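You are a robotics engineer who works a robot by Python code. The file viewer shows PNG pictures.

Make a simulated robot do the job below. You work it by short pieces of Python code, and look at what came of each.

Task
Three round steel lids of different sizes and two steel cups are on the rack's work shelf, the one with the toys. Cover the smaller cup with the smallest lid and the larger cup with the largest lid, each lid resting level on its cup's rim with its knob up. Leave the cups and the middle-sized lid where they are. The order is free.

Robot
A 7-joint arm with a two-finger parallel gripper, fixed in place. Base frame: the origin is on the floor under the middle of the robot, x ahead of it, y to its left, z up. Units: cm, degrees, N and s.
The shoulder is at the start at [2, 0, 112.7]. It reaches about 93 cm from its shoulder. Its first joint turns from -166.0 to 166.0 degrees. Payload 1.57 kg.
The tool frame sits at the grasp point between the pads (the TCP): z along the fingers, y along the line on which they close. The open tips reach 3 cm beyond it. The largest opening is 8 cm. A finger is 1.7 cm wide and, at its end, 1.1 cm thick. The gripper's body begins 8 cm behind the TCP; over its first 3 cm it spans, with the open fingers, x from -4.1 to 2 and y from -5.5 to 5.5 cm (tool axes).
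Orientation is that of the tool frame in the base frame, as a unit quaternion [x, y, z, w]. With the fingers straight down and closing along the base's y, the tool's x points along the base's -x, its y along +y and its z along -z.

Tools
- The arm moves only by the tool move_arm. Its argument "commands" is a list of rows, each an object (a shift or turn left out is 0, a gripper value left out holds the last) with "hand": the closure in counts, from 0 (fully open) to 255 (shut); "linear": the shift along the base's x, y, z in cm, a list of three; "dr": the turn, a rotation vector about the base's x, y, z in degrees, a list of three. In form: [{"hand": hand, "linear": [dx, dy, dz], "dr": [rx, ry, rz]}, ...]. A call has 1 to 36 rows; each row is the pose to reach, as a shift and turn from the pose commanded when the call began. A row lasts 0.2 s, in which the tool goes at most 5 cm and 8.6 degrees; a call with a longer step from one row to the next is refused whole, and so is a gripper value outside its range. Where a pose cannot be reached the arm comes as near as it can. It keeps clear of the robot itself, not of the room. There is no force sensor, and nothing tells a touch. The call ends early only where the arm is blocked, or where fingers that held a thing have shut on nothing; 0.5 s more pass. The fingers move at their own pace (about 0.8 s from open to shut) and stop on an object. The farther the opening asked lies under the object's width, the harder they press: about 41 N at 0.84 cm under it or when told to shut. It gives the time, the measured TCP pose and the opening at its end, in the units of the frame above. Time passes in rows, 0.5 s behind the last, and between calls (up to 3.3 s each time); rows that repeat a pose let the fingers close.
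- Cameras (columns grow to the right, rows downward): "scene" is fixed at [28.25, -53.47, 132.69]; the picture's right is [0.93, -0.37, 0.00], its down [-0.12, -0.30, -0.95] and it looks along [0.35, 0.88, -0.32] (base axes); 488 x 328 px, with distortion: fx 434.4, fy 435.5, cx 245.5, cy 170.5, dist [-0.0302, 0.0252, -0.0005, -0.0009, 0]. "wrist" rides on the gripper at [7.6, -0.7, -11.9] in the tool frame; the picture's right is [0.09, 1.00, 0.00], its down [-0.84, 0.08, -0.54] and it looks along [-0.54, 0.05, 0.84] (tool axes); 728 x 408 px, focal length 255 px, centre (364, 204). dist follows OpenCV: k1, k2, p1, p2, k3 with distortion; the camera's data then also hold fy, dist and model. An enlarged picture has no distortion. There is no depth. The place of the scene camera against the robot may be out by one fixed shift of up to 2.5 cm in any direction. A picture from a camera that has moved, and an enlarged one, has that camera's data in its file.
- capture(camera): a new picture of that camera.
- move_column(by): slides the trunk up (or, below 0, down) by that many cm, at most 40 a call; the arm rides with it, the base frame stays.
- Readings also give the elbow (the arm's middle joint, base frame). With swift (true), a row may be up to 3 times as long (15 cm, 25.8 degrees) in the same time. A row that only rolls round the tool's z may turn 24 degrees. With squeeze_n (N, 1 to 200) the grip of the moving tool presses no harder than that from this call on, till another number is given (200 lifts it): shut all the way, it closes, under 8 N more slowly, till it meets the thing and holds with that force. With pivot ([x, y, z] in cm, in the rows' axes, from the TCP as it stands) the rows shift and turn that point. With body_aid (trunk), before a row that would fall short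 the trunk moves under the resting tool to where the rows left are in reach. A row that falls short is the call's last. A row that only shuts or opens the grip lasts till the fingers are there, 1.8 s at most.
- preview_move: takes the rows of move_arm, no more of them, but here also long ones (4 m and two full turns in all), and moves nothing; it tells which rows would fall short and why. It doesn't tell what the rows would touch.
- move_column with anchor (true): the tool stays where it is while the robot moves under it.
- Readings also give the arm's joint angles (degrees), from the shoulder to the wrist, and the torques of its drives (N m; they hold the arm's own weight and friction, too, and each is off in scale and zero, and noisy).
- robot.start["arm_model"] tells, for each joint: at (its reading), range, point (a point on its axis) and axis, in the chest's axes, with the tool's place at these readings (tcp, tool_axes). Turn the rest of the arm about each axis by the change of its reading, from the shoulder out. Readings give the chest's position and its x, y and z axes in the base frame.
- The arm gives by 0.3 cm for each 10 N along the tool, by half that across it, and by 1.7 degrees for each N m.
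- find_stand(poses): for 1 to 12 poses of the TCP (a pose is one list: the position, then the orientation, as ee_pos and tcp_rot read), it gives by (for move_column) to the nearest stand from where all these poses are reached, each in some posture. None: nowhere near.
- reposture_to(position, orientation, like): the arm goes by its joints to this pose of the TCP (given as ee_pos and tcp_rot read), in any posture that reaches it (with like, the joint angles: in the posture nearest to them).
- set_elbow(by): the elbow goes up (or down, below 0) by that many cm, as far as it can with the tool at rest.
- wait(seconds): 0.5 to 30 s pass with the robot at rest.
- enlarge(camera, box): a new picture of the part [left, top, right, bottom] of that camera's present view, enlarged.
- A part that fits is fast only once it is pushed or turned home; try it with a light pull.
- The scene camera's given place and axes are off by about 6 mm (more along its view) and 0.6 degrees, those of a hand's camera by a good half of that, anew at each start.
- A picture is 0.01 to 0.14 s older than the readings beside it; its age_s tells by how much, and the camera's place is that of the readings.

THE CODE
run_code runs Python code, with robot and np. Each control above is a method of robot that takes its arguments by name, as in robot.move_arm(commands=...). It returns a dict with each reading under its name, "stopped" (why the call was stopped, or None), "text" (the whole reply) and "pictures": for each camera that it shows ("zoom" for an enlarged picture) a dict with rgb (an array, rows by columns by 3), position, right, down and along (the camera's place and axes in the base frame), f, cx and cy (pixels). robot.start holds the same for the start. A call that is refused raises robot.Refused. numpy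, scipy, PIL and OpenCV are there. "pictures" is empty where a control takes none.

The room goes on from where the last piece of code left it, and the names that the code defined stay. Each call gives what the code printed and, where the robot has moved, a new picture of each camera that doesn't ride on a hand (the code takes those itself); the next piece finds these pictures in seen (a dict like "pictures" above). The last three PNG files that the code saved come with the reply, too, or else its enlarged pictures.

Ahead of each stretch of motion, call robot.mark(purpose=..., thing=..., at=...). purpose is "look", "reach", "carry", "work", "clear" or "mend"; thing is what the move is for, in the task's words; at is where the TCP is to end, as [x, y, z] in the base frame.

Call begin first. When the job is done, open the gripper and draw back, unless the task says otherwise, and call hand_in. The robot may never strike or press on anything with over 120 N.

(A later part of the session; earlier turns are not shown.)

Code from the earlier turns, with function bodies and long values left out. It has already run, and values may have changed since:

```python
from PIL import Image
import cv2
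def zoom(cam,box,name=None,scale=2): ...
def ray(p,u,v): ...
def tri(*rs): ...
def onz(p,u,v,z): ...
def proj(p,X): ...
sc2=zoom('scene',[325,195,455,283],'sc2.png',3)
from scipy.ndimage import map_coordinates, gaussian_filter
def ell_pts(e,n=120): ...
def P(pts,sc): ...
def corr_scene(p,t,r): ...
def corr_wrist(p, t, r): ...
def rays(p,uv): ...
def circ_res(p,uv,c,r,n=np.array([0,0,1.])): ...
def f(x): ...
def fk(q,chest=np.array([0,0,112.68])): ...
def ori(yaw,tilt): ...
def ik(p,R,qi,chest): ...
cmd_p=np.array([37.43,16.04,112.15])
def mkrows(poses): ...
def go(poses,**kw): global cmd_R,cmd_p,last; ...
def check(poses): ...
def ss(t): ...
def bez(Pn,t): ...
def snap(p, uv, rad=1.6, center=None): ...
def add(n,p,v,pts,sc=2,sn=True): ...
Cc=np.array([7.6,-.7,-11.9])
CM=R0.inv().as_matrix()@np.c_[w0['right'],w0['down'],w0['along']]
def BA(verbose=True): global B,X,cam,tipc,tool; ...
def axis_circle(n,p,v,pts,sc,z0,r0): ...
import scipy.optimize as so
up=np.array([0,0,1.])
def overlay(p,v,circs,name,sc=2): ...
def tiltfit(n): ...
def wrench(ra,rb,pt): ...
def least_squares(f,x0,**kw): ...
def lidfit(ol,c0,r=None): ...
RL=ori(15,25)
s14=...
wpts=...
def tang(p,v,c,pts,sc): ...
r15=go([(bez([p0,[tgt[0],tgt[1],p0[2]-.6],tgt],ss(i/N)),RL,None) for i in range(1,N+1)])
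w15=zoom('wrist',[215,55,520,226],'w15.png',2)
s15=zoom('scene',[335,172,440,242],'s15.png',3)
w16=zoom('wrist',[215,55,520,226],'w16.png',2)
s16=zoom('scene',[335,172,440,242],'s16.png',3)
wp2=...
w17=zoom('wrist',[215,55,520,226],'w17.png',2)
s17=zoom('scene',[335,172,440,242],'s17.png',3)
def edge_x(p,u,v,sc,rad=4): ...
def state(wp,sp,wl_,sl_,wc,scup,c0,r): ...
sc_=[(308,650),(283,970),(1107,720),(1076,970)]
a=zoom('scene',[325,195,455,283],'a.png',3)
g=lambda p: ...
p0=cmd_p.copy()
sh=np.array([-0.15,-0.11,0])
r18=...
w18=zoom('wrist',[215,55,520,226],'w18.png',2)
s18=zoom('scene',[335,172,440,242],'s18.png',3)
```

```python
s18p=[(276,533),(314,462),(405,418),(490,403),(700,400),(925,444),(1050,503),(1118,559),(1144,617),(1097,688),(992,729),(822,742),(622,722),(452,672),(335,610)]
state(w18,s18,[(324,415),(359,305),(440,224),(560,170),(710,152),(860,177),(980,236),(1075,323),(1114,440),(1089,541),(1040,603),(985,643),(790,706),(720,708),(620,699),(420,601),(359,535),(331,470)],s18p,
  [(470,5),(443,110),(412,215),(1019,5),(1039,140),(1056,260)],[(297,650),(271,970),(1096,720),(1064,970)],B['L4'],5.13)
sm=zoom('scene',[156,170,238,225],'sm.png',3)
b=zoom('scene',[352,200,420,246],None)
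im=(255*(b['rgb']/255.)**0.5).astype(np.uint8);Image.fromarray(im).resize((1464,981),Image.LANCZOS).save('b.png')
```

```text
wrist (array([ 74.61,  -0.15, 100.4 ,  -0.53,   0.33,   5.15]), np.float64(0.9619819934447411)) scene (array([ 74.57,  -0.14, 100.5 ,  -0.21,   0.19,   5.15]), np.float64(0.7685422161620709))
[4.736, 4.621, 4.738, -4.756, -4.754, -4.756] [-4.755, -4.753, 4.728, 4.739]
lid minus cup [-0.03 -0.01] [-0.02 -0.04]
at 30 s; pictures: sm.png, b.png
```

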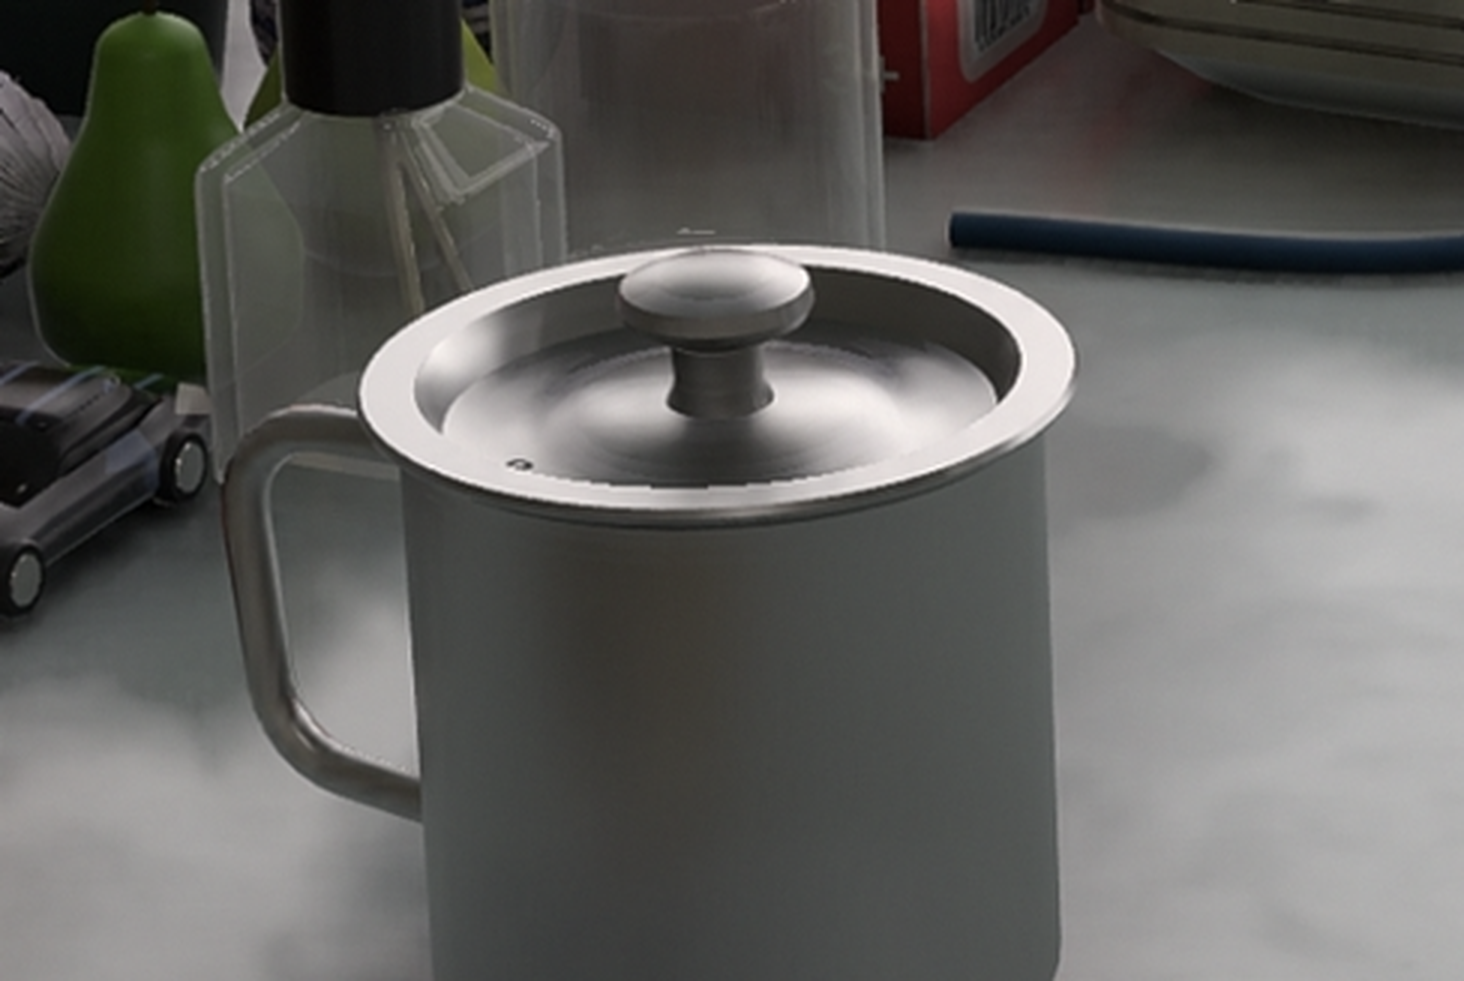

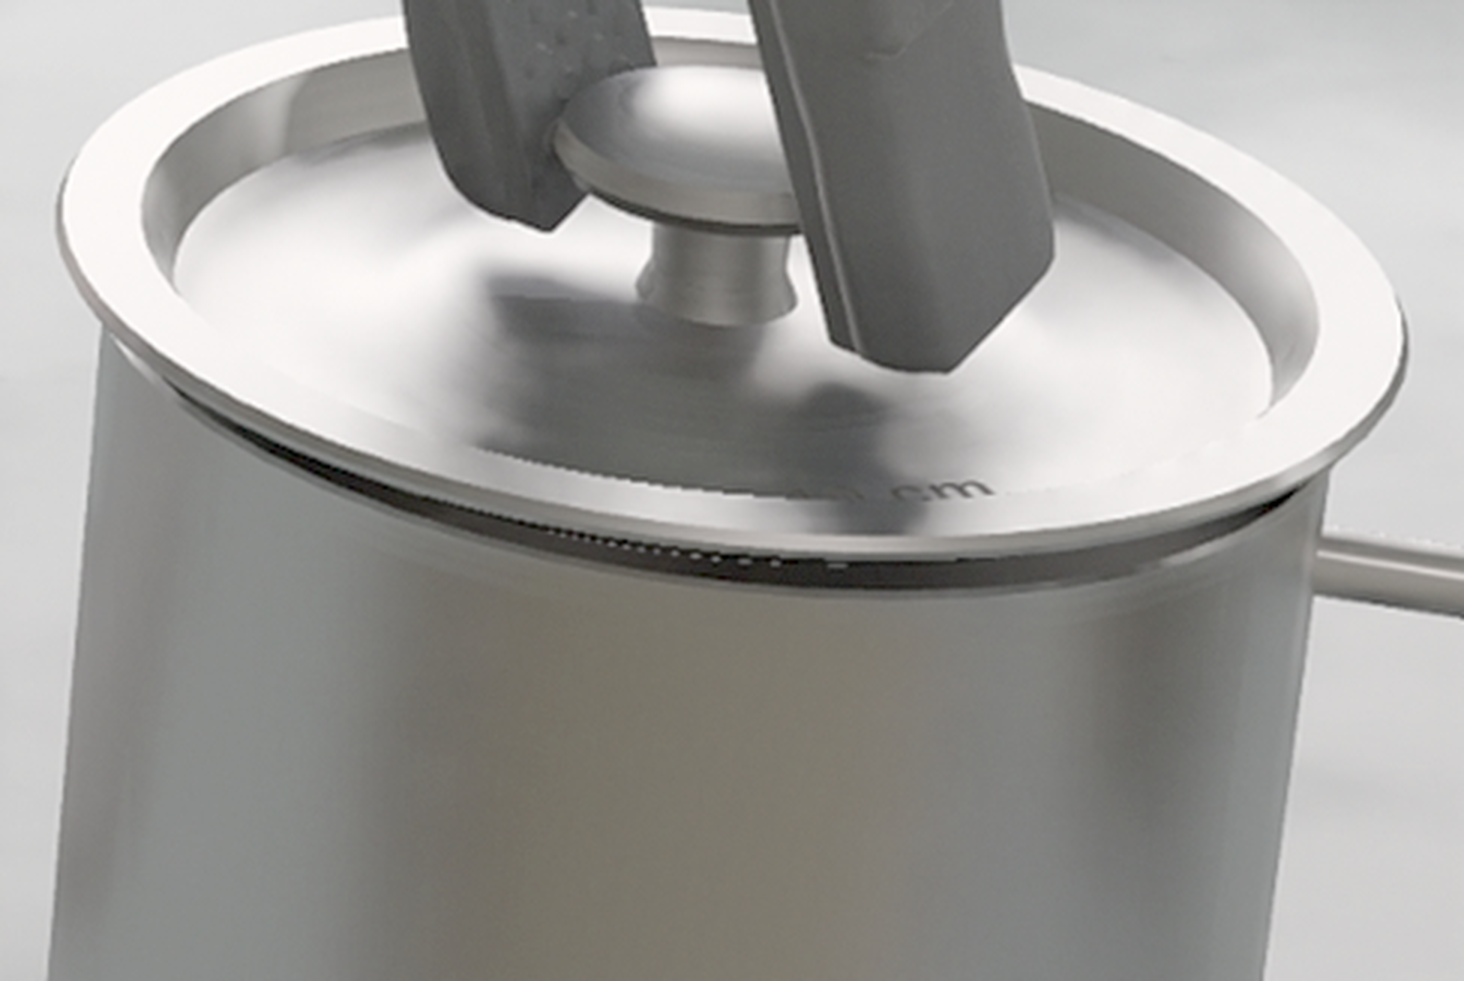

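```python
p0=cmd_p.copy()
robot.mark(purpose='clear',thing='largest lid',at=[float(v) for v in p0+0.5*up])
r19=go([(p0+0.3*up,RL,125),(p0+0.5*up,RL,125)])
w19=zoom('wrist',[215,55,520,226],'w19.png',2)
s19=zoom('scene',[335,172,440,242],'s19.png',3)
```

```text
time: 30.7
ee_pos: [73.78, -0.36, 103.33]
tcp_rot: [-0.125, 0.968, 0.028, 0.214]
opening: 4.04
joint angles: [2.8, 46.7, 0.6, 47.7, 7.6, 61.9, -19.4]
joint torques: [-0.25, -17.95, 0.35, -6.9, 0.11, -0.6, 0.09]
elbow: [30.55, -1.13, 122.87]
joints allow a turn about the tool's z of: [200.0, -170.0]
trunk travel left (down, up): [-18.7, 29.3]
chest position: [0.06, -0.04, 100.7]
chest axes: [[1.0, 0.0, 0.0001], [0.0, 1.0, 0.0], [-0.0001, 0.0, 1.0]]
stopped None cmd [ 73.82  -0.31 103.44] rot err [ 0.02  0.07 -0.27]
at 31 s; pictures: scene, w19.png, s19.png
```

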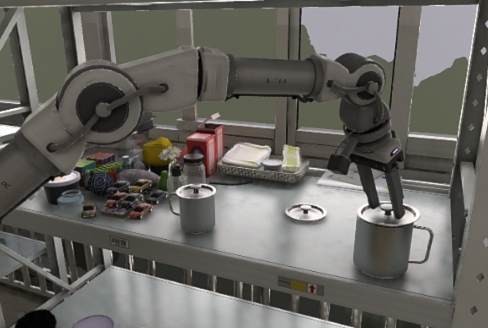

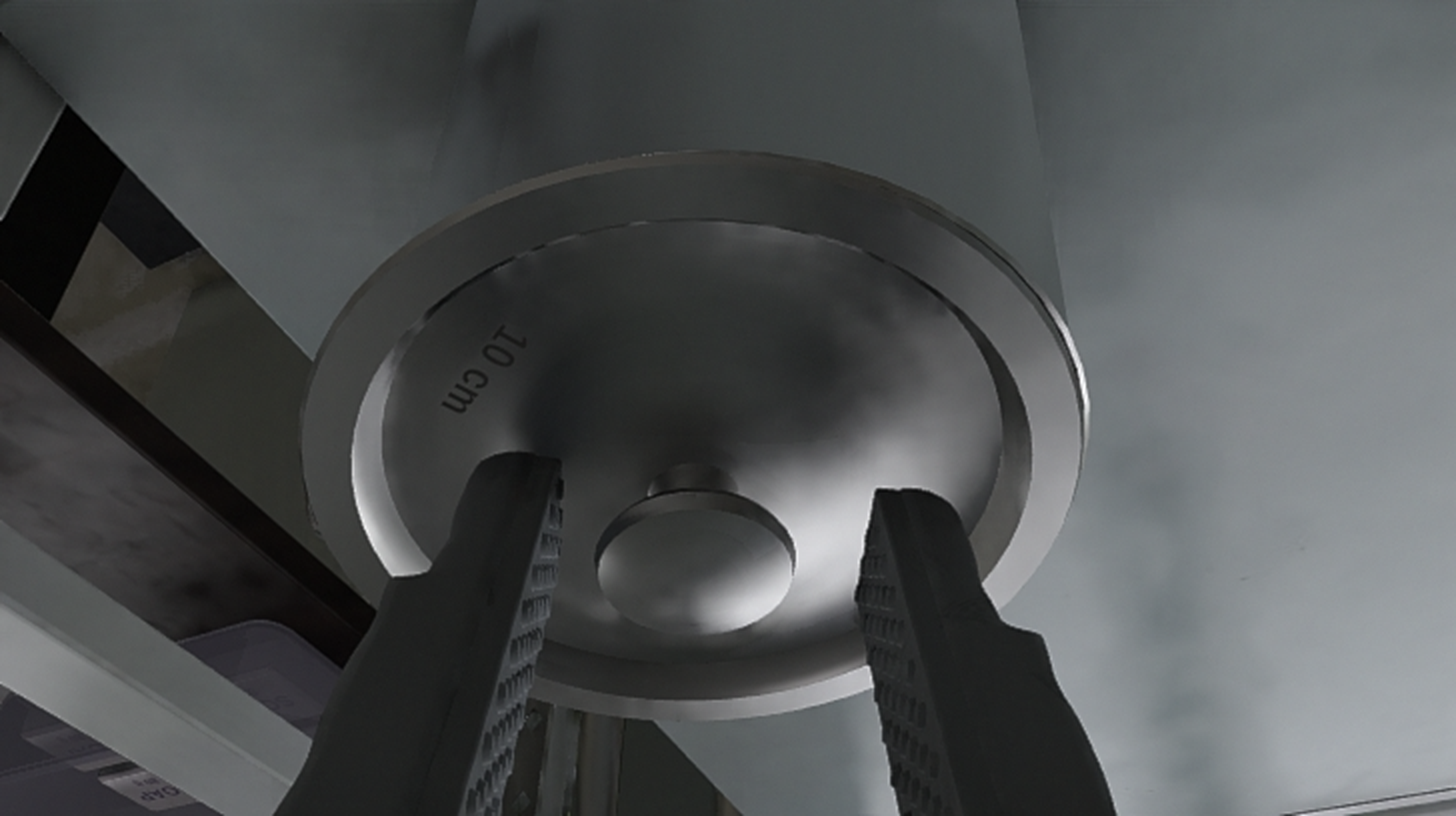

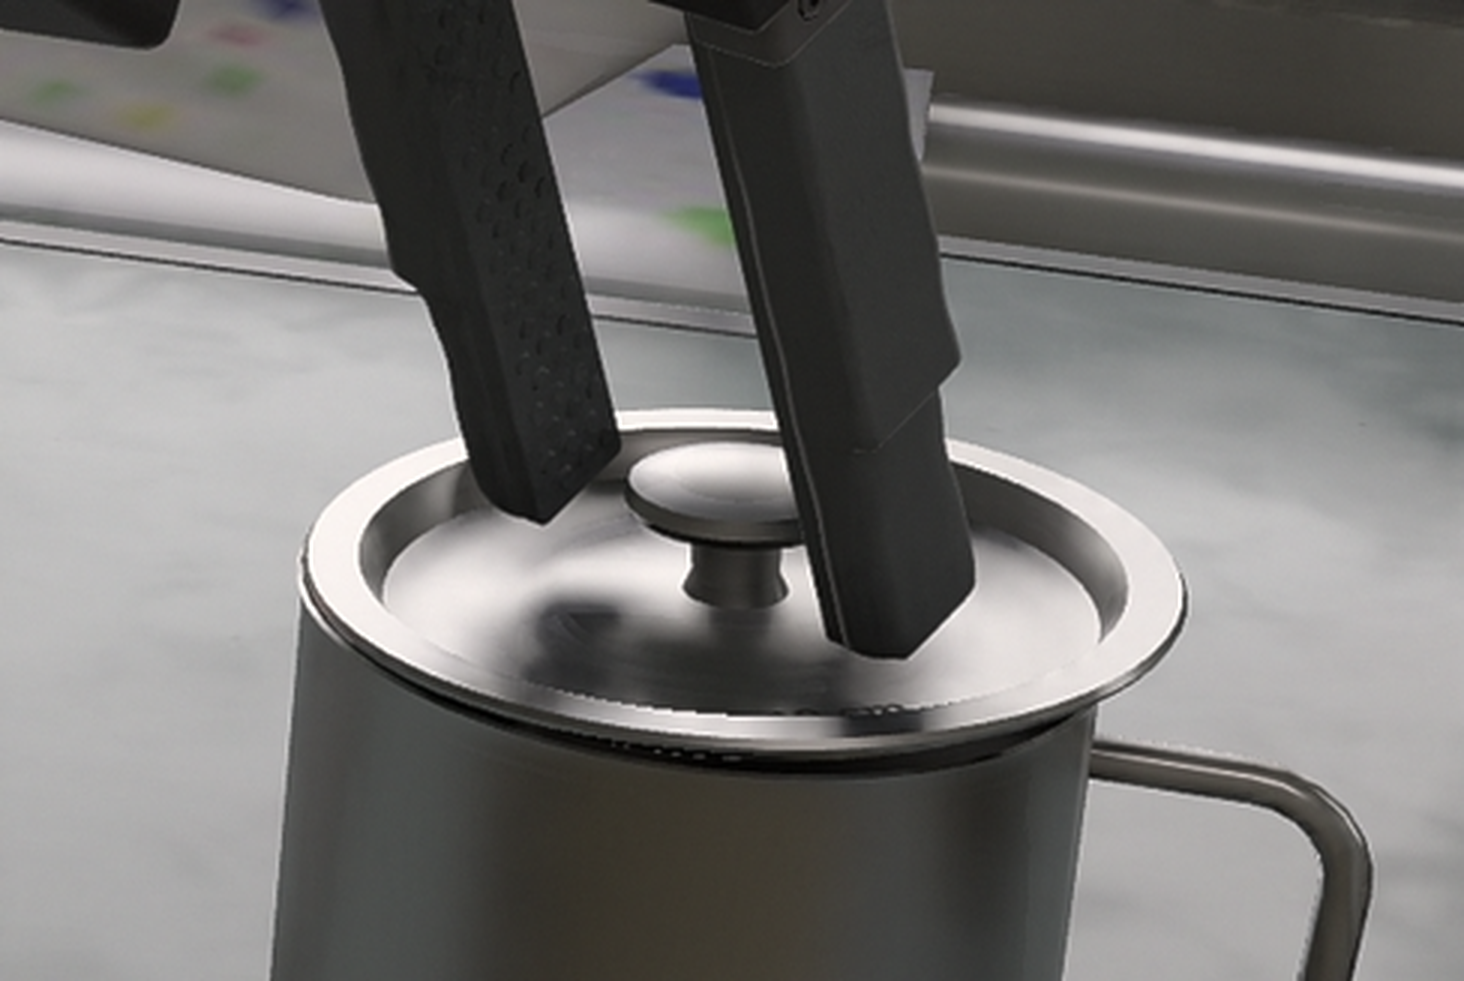

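```python
s19p=[(306,560),(345,488),(440,443),(640,410),(760,411),(960,443),(1080,490),(1155,546),(1183,605),(1135,672),(1030,717),(850,741),(650,731),(480,688),(362,630)]
w19p=[(303,440),(338,330),(420,247),(560,183),(710,164),(860,187),(970,248),(1050,335),(1082,440),(1060,535),(1010,598),(850,700),(700,720),(560,703),(370,600),(325,530)]
state(w19,s19,w19p,s19p,[(477,5),(450,110),(425,205),(1016,5),(1038,140),(1064,300)],[(297,650),(271,970),(1096,720),(1064,970)],B['L4'],5.13)
w20=zoom('wrist',[215,55,520,226],'w20.png',2)
s20=zoom('scene',[335,172,440,242],'s20.png',3)
print('small',lidfit([(sm,'s',[(360,395),(400,331),(500,280),(620,253),(850,249),(970,274),(1045,313),(1074,362),(1020,435),(900,482),(700,509),(520,494),(410,455)],3)],B['c1']+[0,0,.4,.3],4.13))
```

```text
wrist (array([ 74.99,  -0.36, 100.57,  -3.  ,   2.93,   5.15]), np.float64(0.8332631590931016)) scene (array([ 74.94,  -0.3 , 100.42,  -2.98,   3.09,   5.15]), np.float64(0.4840095462308796))
[4.466, 4.454, 4.441, -5.138, -5.139, -5.139] [-5.148, -5.144, 4.352, 4.368]
lid minus cup [-0.34 -0.39] [ 0.28 -0.27]
small (array([48.56, 27.25, 98.3 ,  0.15,  0.04,  4.14]), np.float64(0.21289805789067648))
at 31 s; pictures: w20.png, s20.png
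```

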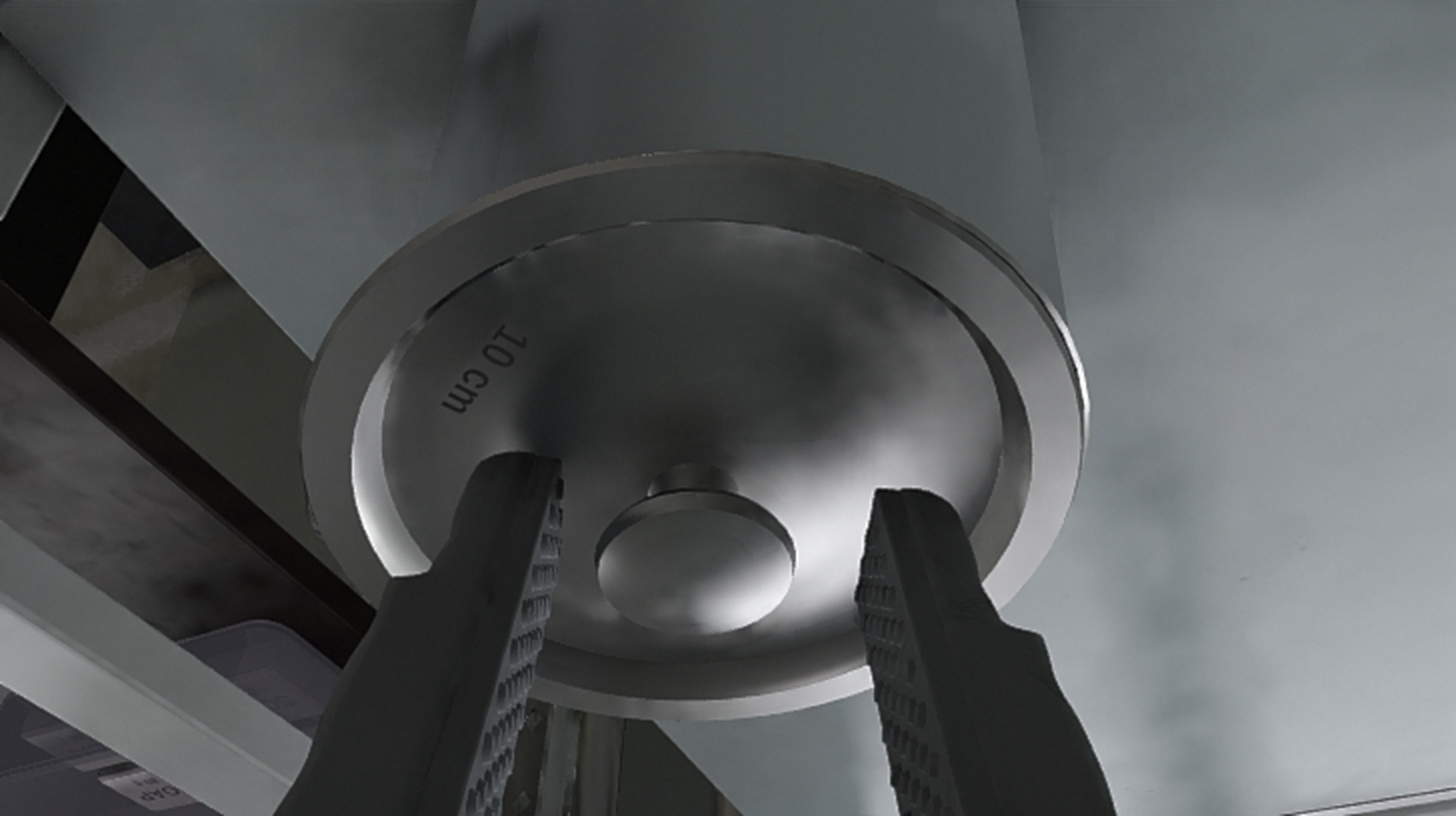

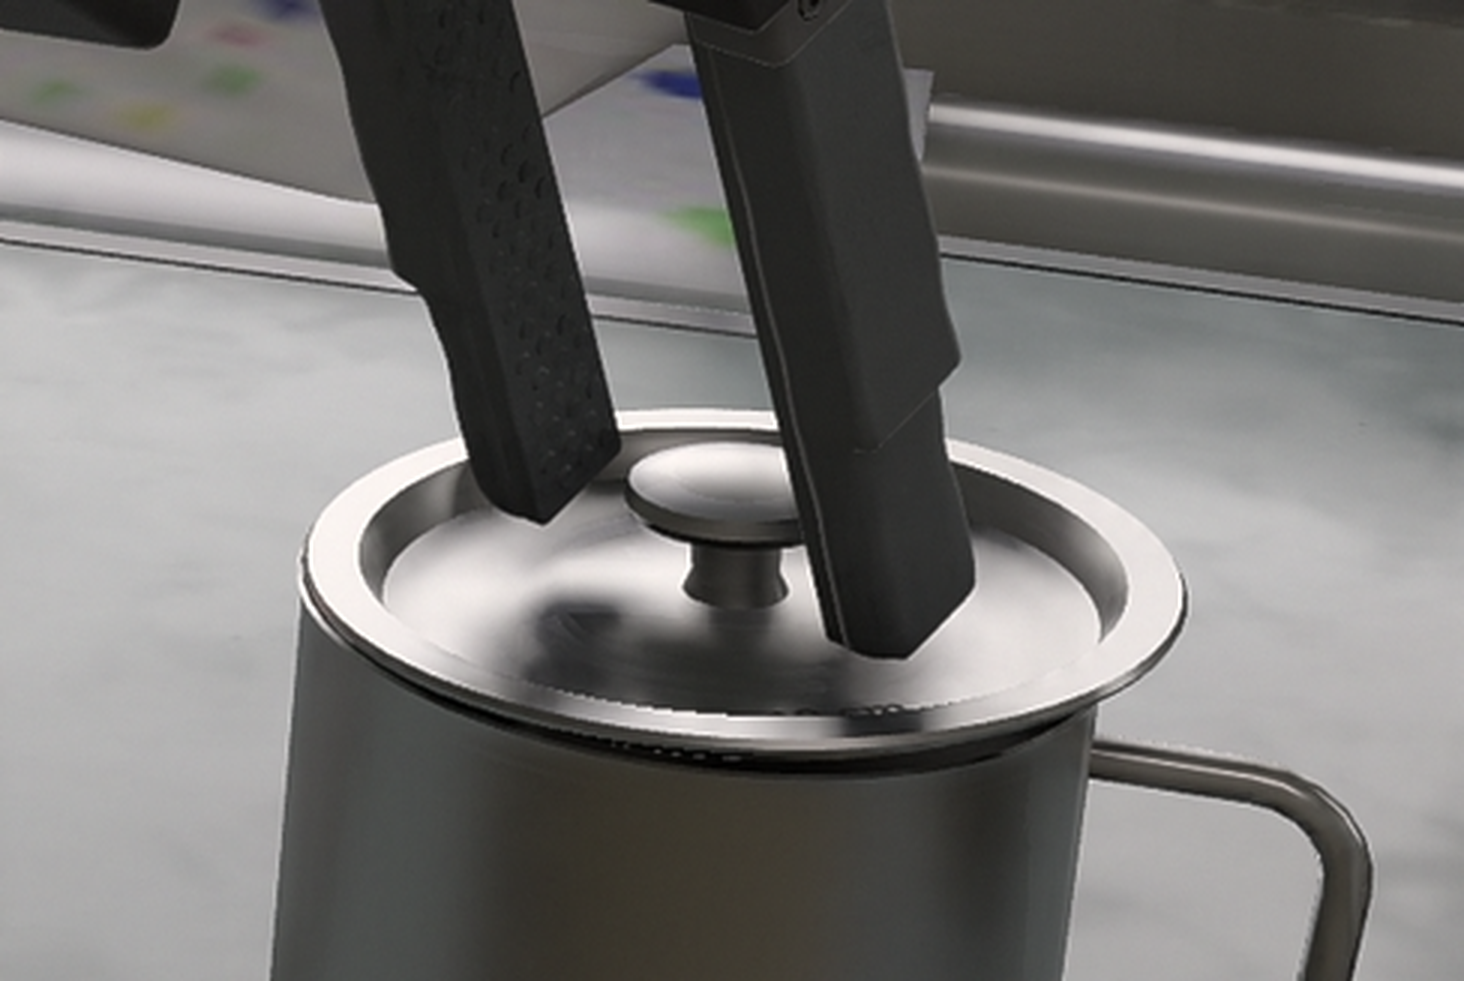

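```python
def toolof(p):
    Rm=np.c_[p['right'],p['down'],p['along']]@CM.T;return np.array(p['position'])-Rm@Cc,Rm
def knob_in_tool(wp,pts):
    fw=lidfit([(wp,None,pts,2)],B['L4'],5.13)[0];n=np.r_[np.radians(fw[3:5]),1];n/=np.linalg.norm(n)
    t,Rm=toolof(wp);return Rm.T@(fw[:3]+n*1.0-t),fw,n,t
k15=knob_in_tool(w15,wpts);k19=knob_in_tool(w19,w19p);print(k15[0],k19[0])
fwd=np.array([np.cos(np.radians(15)),np.sin(np.radians(15)),0]);lat=np.cross(up,fwd)
d=RL.apply(k19[0]-k15[0]);koff=np.r_[0.28,-0.27,0]+k19[2]*[1,1,0]
print('knob vs nominal',d@fwd,d@lat,d[2],'knob vs cup axis',koff@fwd,koff@lat)
mv=fwd*(d@fwd)+lat*(d@lat-koff@lat)+up*d[2];print(mv)
assert np.linalg.norm(mv)<0.7
p0=cmd_p.copy()
robot.mark(purpose='mend',thing='largest lid',at=[float(v) for v in p0+mv])
r21=go([(p0+mv,RL,138),(p0+mv,RL,255)],squeeze_n=7)
print(wrench(r19,r21,B['c2'][:3]))
w21=zoom('wrist',[215,55,520,226],'w21.png',2)
s21=zoom('scene',[335,172,440,242],'s21.png',3)
```

```text
[-0.01 -0.01  1.99] [-0.22 -0.2   2.11]
knob vs nominal 0.24620436504639626 -0.19227553339109318 -0.016407619954417543 knob vs cup axis 0.1632684142223286 -0.2705348745364951
[ 0.22  0.14 -0.02]
time: 32.5
ee_pos: [74.04, -0.19, 103.37]
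tcp_rot: [-0.125, 0.968, 0.028, 0.214]
opening: 2.58
joint angles: [2.6, 47.2, 0.6, 46.8, 7.5, 62.2, -19.2]
joint torques: [0.11, -17.7, 0.18, -7.39, 0.07, -0.54, 0.06]
elbow: [30.92, -1.4, 122.62]
joints allow a turn about the tool's z of: [200.0, -170.0]
trunk travel left (down, up): [-18.7, 29.3]
chest position: [0.06, -0.04, 100.71]
chest axes: [[1.0, 0.0, 0.0], [0.0, 1.0, 0.0], [0.0, 0.0, 1.0]]
stopped None cmd [ 74.04  -0.18 103.42] rot err [ 0.02  0.07 -0.27]
(array([-1.01,  0.42,  0.14]), array([ 0.05,  0.16,  0.05, -0.32,  0.05,  0.3 , -0.02]))
at 33 s; pictures: scene, w21.png, s21.png
```

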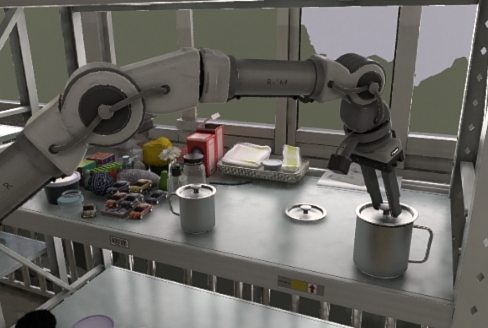

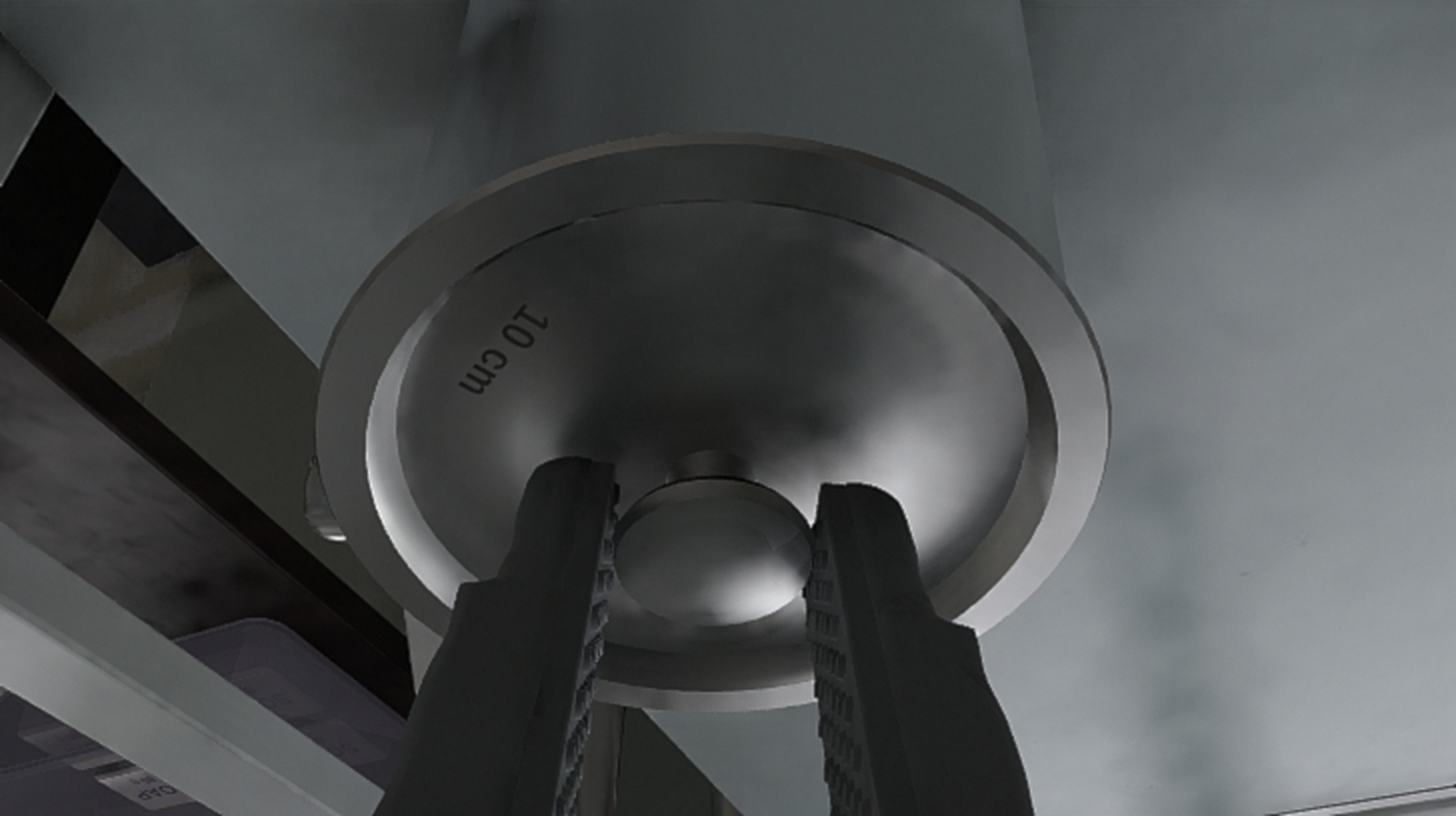

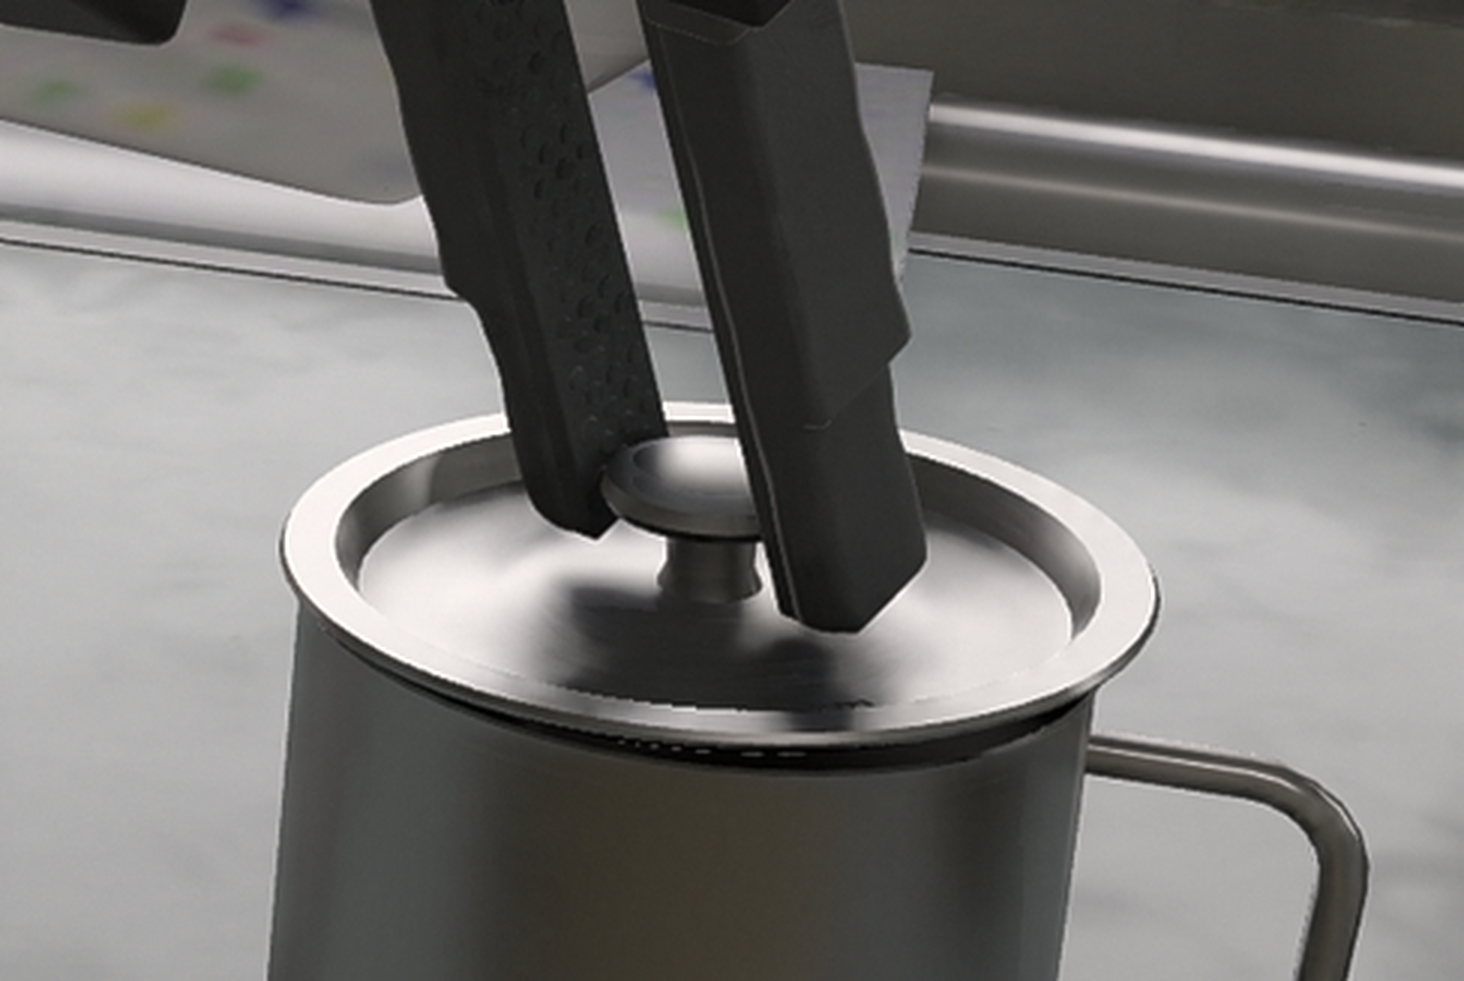

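```python
s21p=[(284,545),(322,476),(415,429),(500,412),(700,402),(930,436),(1055,486),(1128,540),(1155,598),(1108,667),(1000,714),(830,734),(630,721),(460,677),(342,620)]
w21p=[(318,430),(352,315),(435,227),(560,165),(710,143),(860,166),(975,226),(1068,316),(1107,430),(1083,530),(1035,592),(985,632),(790,707),(720,712),(620,705),(420,609),(355,545),(326,482)]
state(w21,s21,w21p,s21p,[(470,5),(443,110),(412,215),(1021,5),(1042,140),(1062,270)],[(293,650),(268,970),(1091,720),(1059,970)],B['L4'],5.13)
print(knob_in_tool(w21,w21p))
# heights with the depth along the scene ray fixed by the wrist's lateral reading
for nm,sp,pts,wp,wpp in[(18,s18,s18p,w18,wp2),(19,s19,s19p,w19,w19p),(21,s21,s21p,w21,w21p)]:
    fs=lidfit([(sp,'s',pts,3)],B['L4'],5.13)[0];fw=lidfit([(wp,None,wpp,2)],B['L4'],5.13)[0]
    d=fs[:3]-cam(sp,'s')['position'];print(nm,fs[:3]+d*((fw[:2]-fs[:2])@d[:2])/(d[:2]@d[:2]))
a=zoom('scene',[325,195,455,283],'a.png',3)
```

```text
wrist (array([ 74.84,   0.07, 100.39,  -1.89,   1.23,   5.15]), np.float64(1.4681840249476248)) scene (array([ 74.69,  -0.16, 100.51,  -2.12,   2.51,   5.15]), np.float64(0.45550606551181594))
[4.672, 4.567, 4.676, -4.943, -4.96, -4.942] [-4.893, -4.891, 4.594, 4.597]
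lid minus cup [-0.15 -0.15] [ 0.08 -0.14]
(array([-0.02, -0.05,  2.07]), array([ 74.84,   0.07, 100.39,  -1.89,   1.23,   5.15]), array([-0.03,  0.02,  1.  ]), array([ 73.94,  -0.09, 103.27]))
18 [ 74.61  -0.1  100.47]
19 [ 74.93  -0.31 100.42]
21 [ 74.86   0.05 100.39]
at 33 s; pictures: a.png
```

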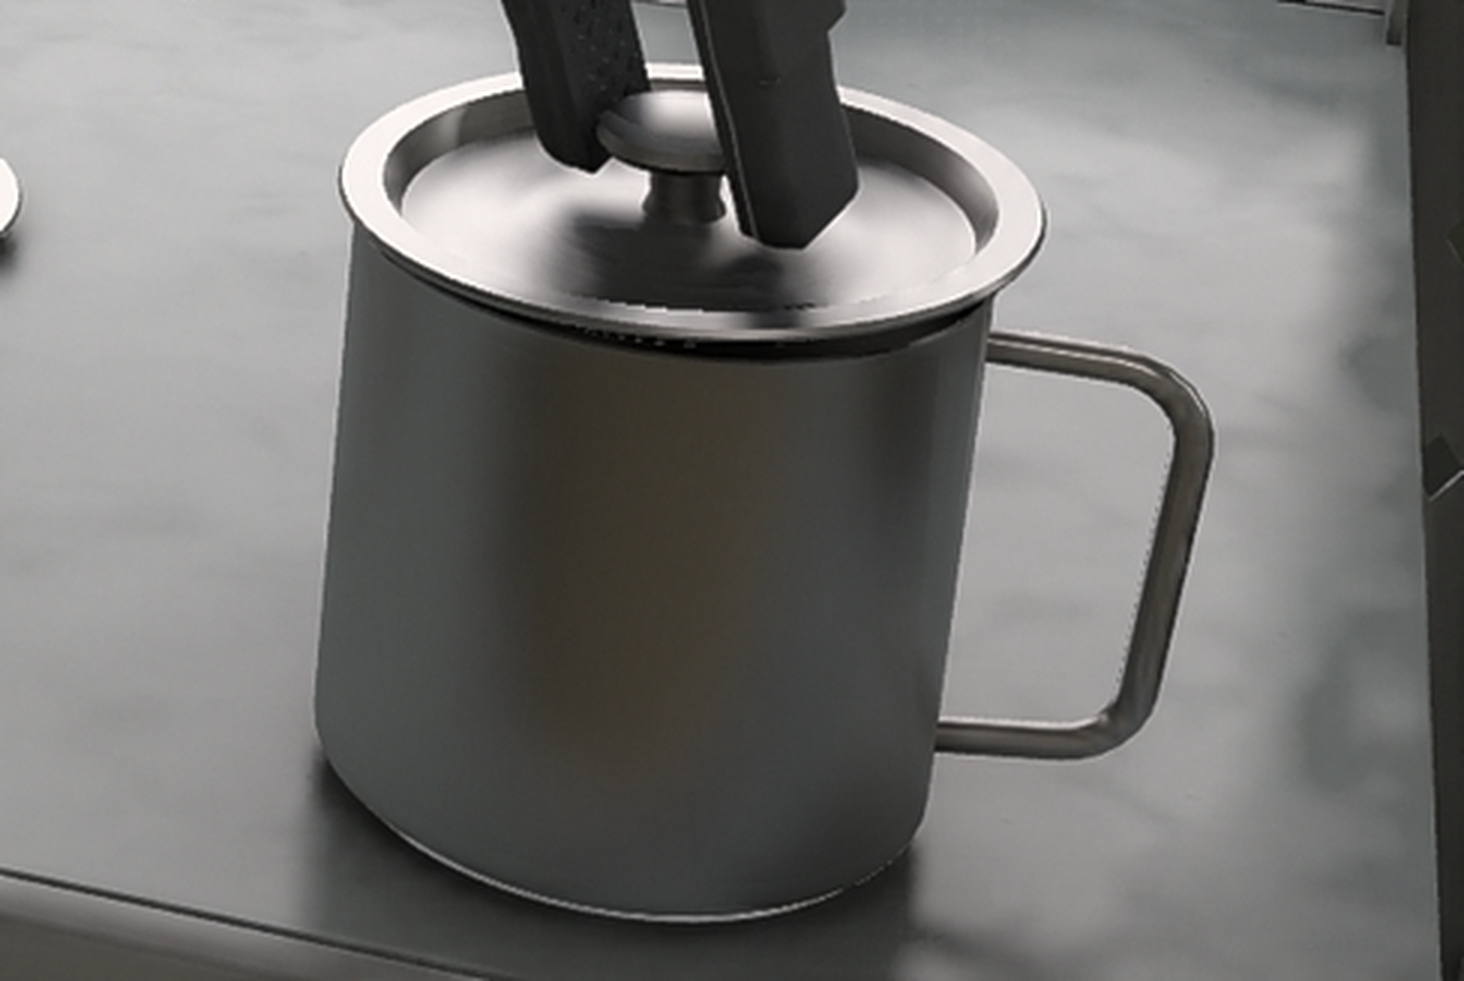

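```python
def nvec(y): n=np.r_[np.radians(y[3:5]),1];return n/np.linalg.norm(n)
def ring(y,r,a):
    n=nvec(y);e1=np.cross([0,1,0],n);e1/=np.linalg.norm(e1);e2=np.cross(n,e1)
    return y[:3]+r*(np.outer(np.cos(a),e1)+np.outer(np.sin(a),e2))
def dense(p,v,y,ro=5.13,ri=4.5,name=None,sc=2,rads=(3,2,1.5,1.2)):
    q=cam(p,v);g=gaussian_filter(np.sqrt(p['rgb'].astype(float).mean(2)),0.6);a=np.linspace(0,2*np.pi,180,endpoint=False);y=np.array(y[:5],float)
    for rad in rads:
        S=[]
        for r in(ro,ri):
            U=proj(q,ring(y,r,a));T=np.roll(U,-1,0)-np.roll(U,1,0);T/=np.linalg.norm(T,axis=1)[:,None];out=[]
            s=np.arange(-rad,rad+.01,.1)
            for u,t in zip(U,T):
                n=np.array([t[1],-t[0]])
                pr=np.mean([map_coordinates(g,((u+k*t)+np.outer(s,n)).T[::-1],order=3,mode='nearest',prefilter=False) for k in(-1,0,1)],0)
                d=np.abs(np.gradient(pr))*10;j=np.argmax(d)
                if 1<j<len(s)-2 and d[j]>0.15: out.append(u+n*s[j])
            S.append(np.array(out))
        sol=so.least_squares(lambda d:np.r_[circ_res(q,S[0],(y+d)[:3],ro,nvec(y+d)),circ_res(q,S[1],(y+d)[:3],ri,nvec(y+d))],np.zeros(5),loss='cauchy',f_scale=0.5);y=y+sol.x
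    if name:
        im=cv2.resize(p['rgb'],None,fx=sc,fy=sc,interpolation=cv2.INTER_CUBIC)
        for r in(ro,ri):
            for u in (proj(q,ring(y,r,a[::2]))+.5)*sc-.5: cv2.circle(im,(int(round(u[0])),int(round(u[1]))),1,(255,0,0),-1)
        Image.fromarray(im).save(name)
    return y,np.median(np.abs(sol.fun)).round(2),len(sol.fun)
def walls(p,v,c,y,zs):
    # lateral offset of lid centre y from the cup's axis, by the cup's two side outlines
    q=cam(p,v);d=c[:2]-q['position'][:2];L=np.linalg.norm(d);d/=L;l=np.array([-d[1],d[0]]);R=4.75;res=[]
    for sgn in(1,-1):
        pt=c[:2]+sgn*l*R*np.sqrt(1-(R/L)**2)-d*R*R/L
        U=proj(q,np.array([[pt[0],pt[1],z] for z in zs]))
        res.append(np.median(tang(p,v,y,[edge_x(p,u,vv,1,6) for u,vv in U if 1<vv<p['rgb'].shape[0]-2],1)))
    return l,np.mean(res),np.round(res,2)
def full(wp,sp,yw,ys,cup=np.array([74.65,0.0])):
    fw=dense(wp,None,yw,name='fw.png');fs=dense(sp,'s',ys,name='fs.png',sc=3);print('wrist',fw,'scene',fs)
    a=walls(wp,None,cup,fw[0],np.linspace(93,97.5,25));b=walls(sp,'s',cup,fs[0],np.linspace(95.5,99,25))
    off=np.linalg.solve([a[0],b[0]],[a[1],b[1]]);print('walls',a[2],b[2],'lid minus cup',off)
    return fw[0],fs[0],off
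f18=full(w18,s18,[74.61,-.15,100.4,-.53,.33],[74.57,-.14,100.5,-.21,.19])
f21=full(w21,s21,[74.84,.07,100.39,-2,2],[74.69,-.16,100.51,-2.12,2.51])
```

```text
wrist (array([ 74.57,  -0.15, 100.43,  -0.73,   0.76]), np.float64(0.3), 279) scene (array([ 74.49,  -0.23, 100.57,  -0.83,   0.65]), np.float64(0.08), 289)
walls [-4.74  4.68] [-4.74  4.73] lid minus cup [-0.03 -0.04]
wrist (array([ 74.73,   0.07, 100.5 ,  -2.13,   2.61]), np.float64(0.28), 273) scene (array([ 74.63,  -0.21, 100.53,  -2.3 ,   2.52]), np.float64(0.08), 285)
walls [-4.88  4.79] [-4.88  4.6 ] lid minus cup [0.2  0.02]
at 33 s; pictures: fw.png, fs.png
```

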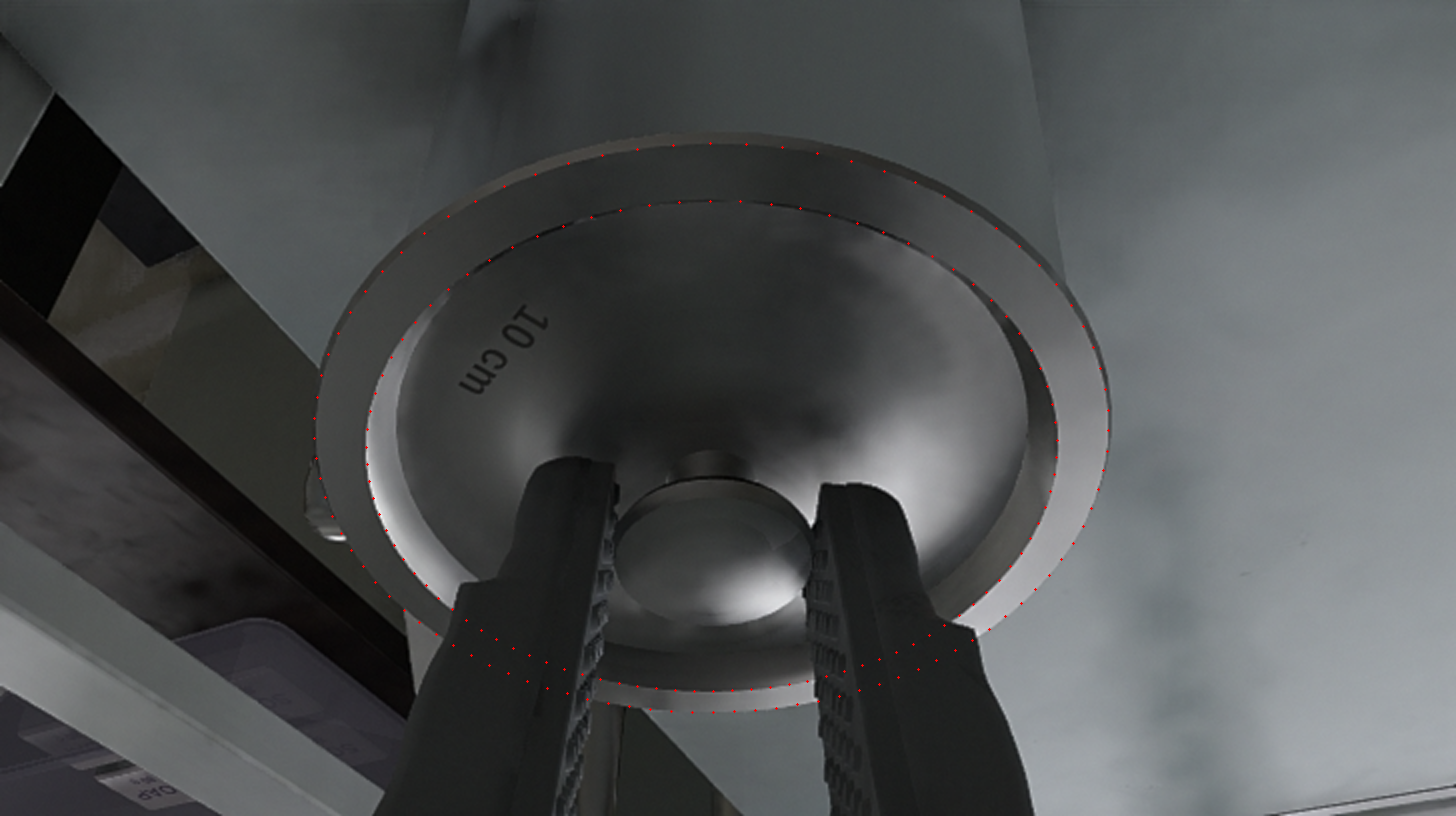

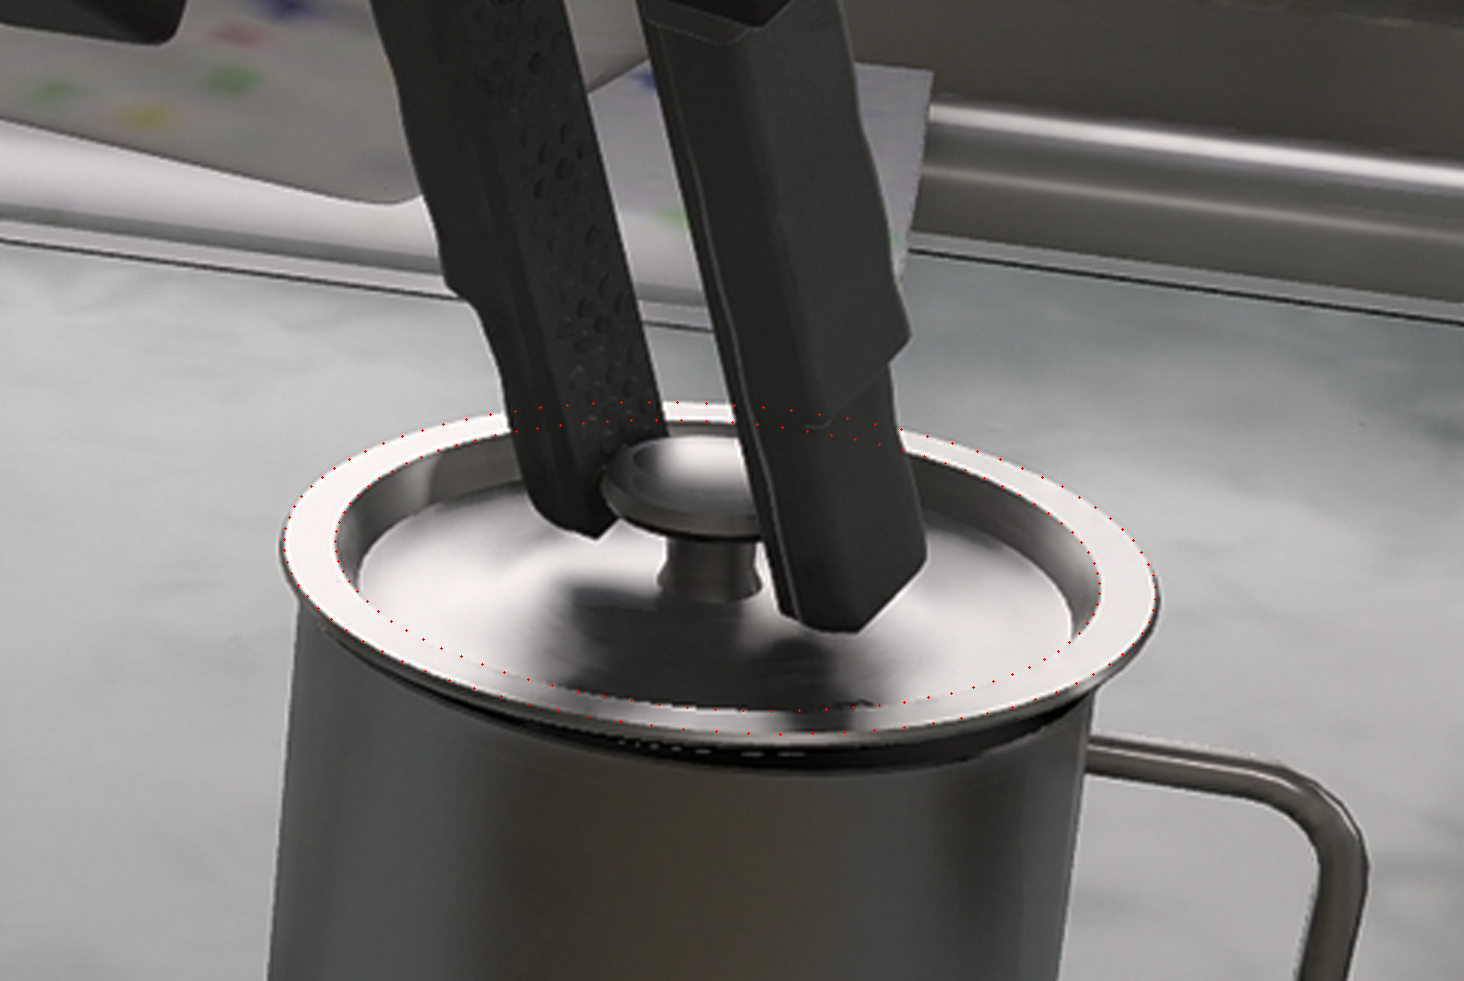

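```python
def cup_from_scene(sp,c0):
    q=cam(sp,'s');g=gaussian_filter(np.sqrt(sp['rgb'].astype(float).mean(2)),0.6)
    l,m,_=walls(sp,'s',c0,c0,np.linspace(95.5,99,25));d=np.array([l[1],-l[0]])
    c=c0[:2]-l*m
    a0=np.arctan2(-d[1],-d[0]);a=a0+np.radians(np.linspace(-14,14,25))
    U=proj(q,np.c_[c[0]+4.75*np.cos(a),c[1]+4.75*np.sin(a),0*a+99.88]);s=np.arange(-3,4,.05);dv=[]
    for u,v in U:
        pr=np.mean([map_coordinates(g,[v+s,0*s+u+k],order=3,prefilter=False) for k in(-1,0,1)],0);dv.append(s[np.argmax(np.gradient(pr))])
    U2=proj(q,np.c_[c[0]+4.75*np.cos(a)+d[0]*.1,c[1]+4.75*np.sin(a)+d[1]*.1,0*a+99.88])
    return c+d*np.median(dv)/np.mean((U2-U)[:,1])*.1
ref=cup_from_scene(s14,B['c2'])-B['c2'][:2]
def rel(wp,sp,yw,ys,show=False):
    fw=dense(wp,None,yw,name='fw.png' if show else None)[0];fs=dense(sp,'s',ys,name='fs.png' if show else None,sc=3)[0]
    c=cup_from_scene(sp,np.r_[ys[0]*0+74.72,0.0,99.83])-ref
    l,m,res=walls(wp,None,c,fw,np.linspace(93,97.5,25));latoff=res[0]+4.735
    d=fs[:3]-cam(sp,'s')['position'];t=(latoff-(fs[:2]-c)@l)/(d[:2]@l);L=fs[:3]+d*t
    tl=(fw[3:]+fs[3:])/2
    print('cup',c,'off',L[:2]-c,'h %.2f'%(L[2]-99.83),'tilt',fw[3:],fs[3:])
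    az=np.radians(np.arange(0,360,45));D_=np.c_[np.cos(az),np.sin(az)]
    print('    h at rim by azimuth',L[2]-99.83-4.6*D_@np.radians(tl),' radial off',D_@(L[:2]-c))
    return c,L,tl
for nm,wp,sp,yw,ys in[(15,w15,s15,[74.88,-.09,100.72,.16,-.1],[74.9,-.04,100.72,.27,-.04]),(16,w16,s16,[75,.05,100.45,-.49,-.48],[75.06,.09,100.45,-.36,-.44]),
  (17,w17,s17,[74.88,.04,100.5,-1.56,-.91],[74.78,-.01,100.46,-1.39,-.82]),(18,w18,s18,f18[0],f18[1]),(19,w19,s19,[74.99,-.36,100.57,-3,2.93],[74.94,-.3,100.42,-2.98,3.09]),(21,w21,s21,f21[0],f21[1])]:
    print(nm,end=' ');st=rel(wp,sp,yw,ys)
```

```text
15 cup [74.83 -0.04] off [ 0.02 -0.02] h 0.89 tilt [0.12 0.13] [0.01 0.12]
    h at rim by azimuth [0.89 0.88 0.88 0.89 0.9  0.9  0.9  0.89]  radial off [ 0.02  0.   -0.02 -0.03 -0.02 -0.    0.02  0.03]
16 cup [74.84 -0.04] off [ 0.07 -0.01] h 0.69 tilt [-0.51 -0.27] [-0.66 -0.24]
    h at rim by azimuth [0.74 0.74 0.71 0.68 0.65 0.65 0.67 0.71]  radial off [ 0.07  0.04 -0.01 -0.06 -0.07 -0.04  0.01  0.06]
17 cup [74.74 -0.04] off [0.01 0.02] h 0.63 tilt [-1.43 -0.7 ] [-1.52 -0.69]
    h at rim by azimuth [0.74 0.75 0.68 0.58 0.51 0.5  0.57 0.67]  radial off [ 0.01  0.02  0.02  0.   -0.01 -0.02 -0.02 -0.  ]
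18 cup [74.6  -0.09] off [ 0.01 -0.  ] h 0.66 tilt [-0.73  0.76] [-0.83  0.65]
    h at rim by azimuth [0.72 0.66 0.6  0.57 0.6  0.65 0.72 0.74]  radial off [ 0.01  0.   -0.   -0.01 -0.01 -0.    0.    0.01]
19 cup [74.62 -0.06] off [ 0.24 -0.35] h 0.66 tilt [-2.83  3.38] [-3.04  3.27]
    h at rim by azimuth [0.89 0.63 0.39 0.3  0.42 0.68 0.92 1.01]  radial off [ 0.24 -0.08 -0.35 -0.41 -0.24  0.08  0.35  0.41]
21 cup [74.65  0.04] off [ 0.08 -0.13] h 0.63 tilt [-2.13  2.61] [-2.3   2.52]
    h at rim by azimuth [0.81 0.61 0.42 0.36 0.45 0.65 0.84 0.9 ]  radial off [ 0.08 -0.03 -0.13 -0.15 -0.08  0.03  0.13  0.15]
at 33 s; pictures: none, as the robot has not moved
```

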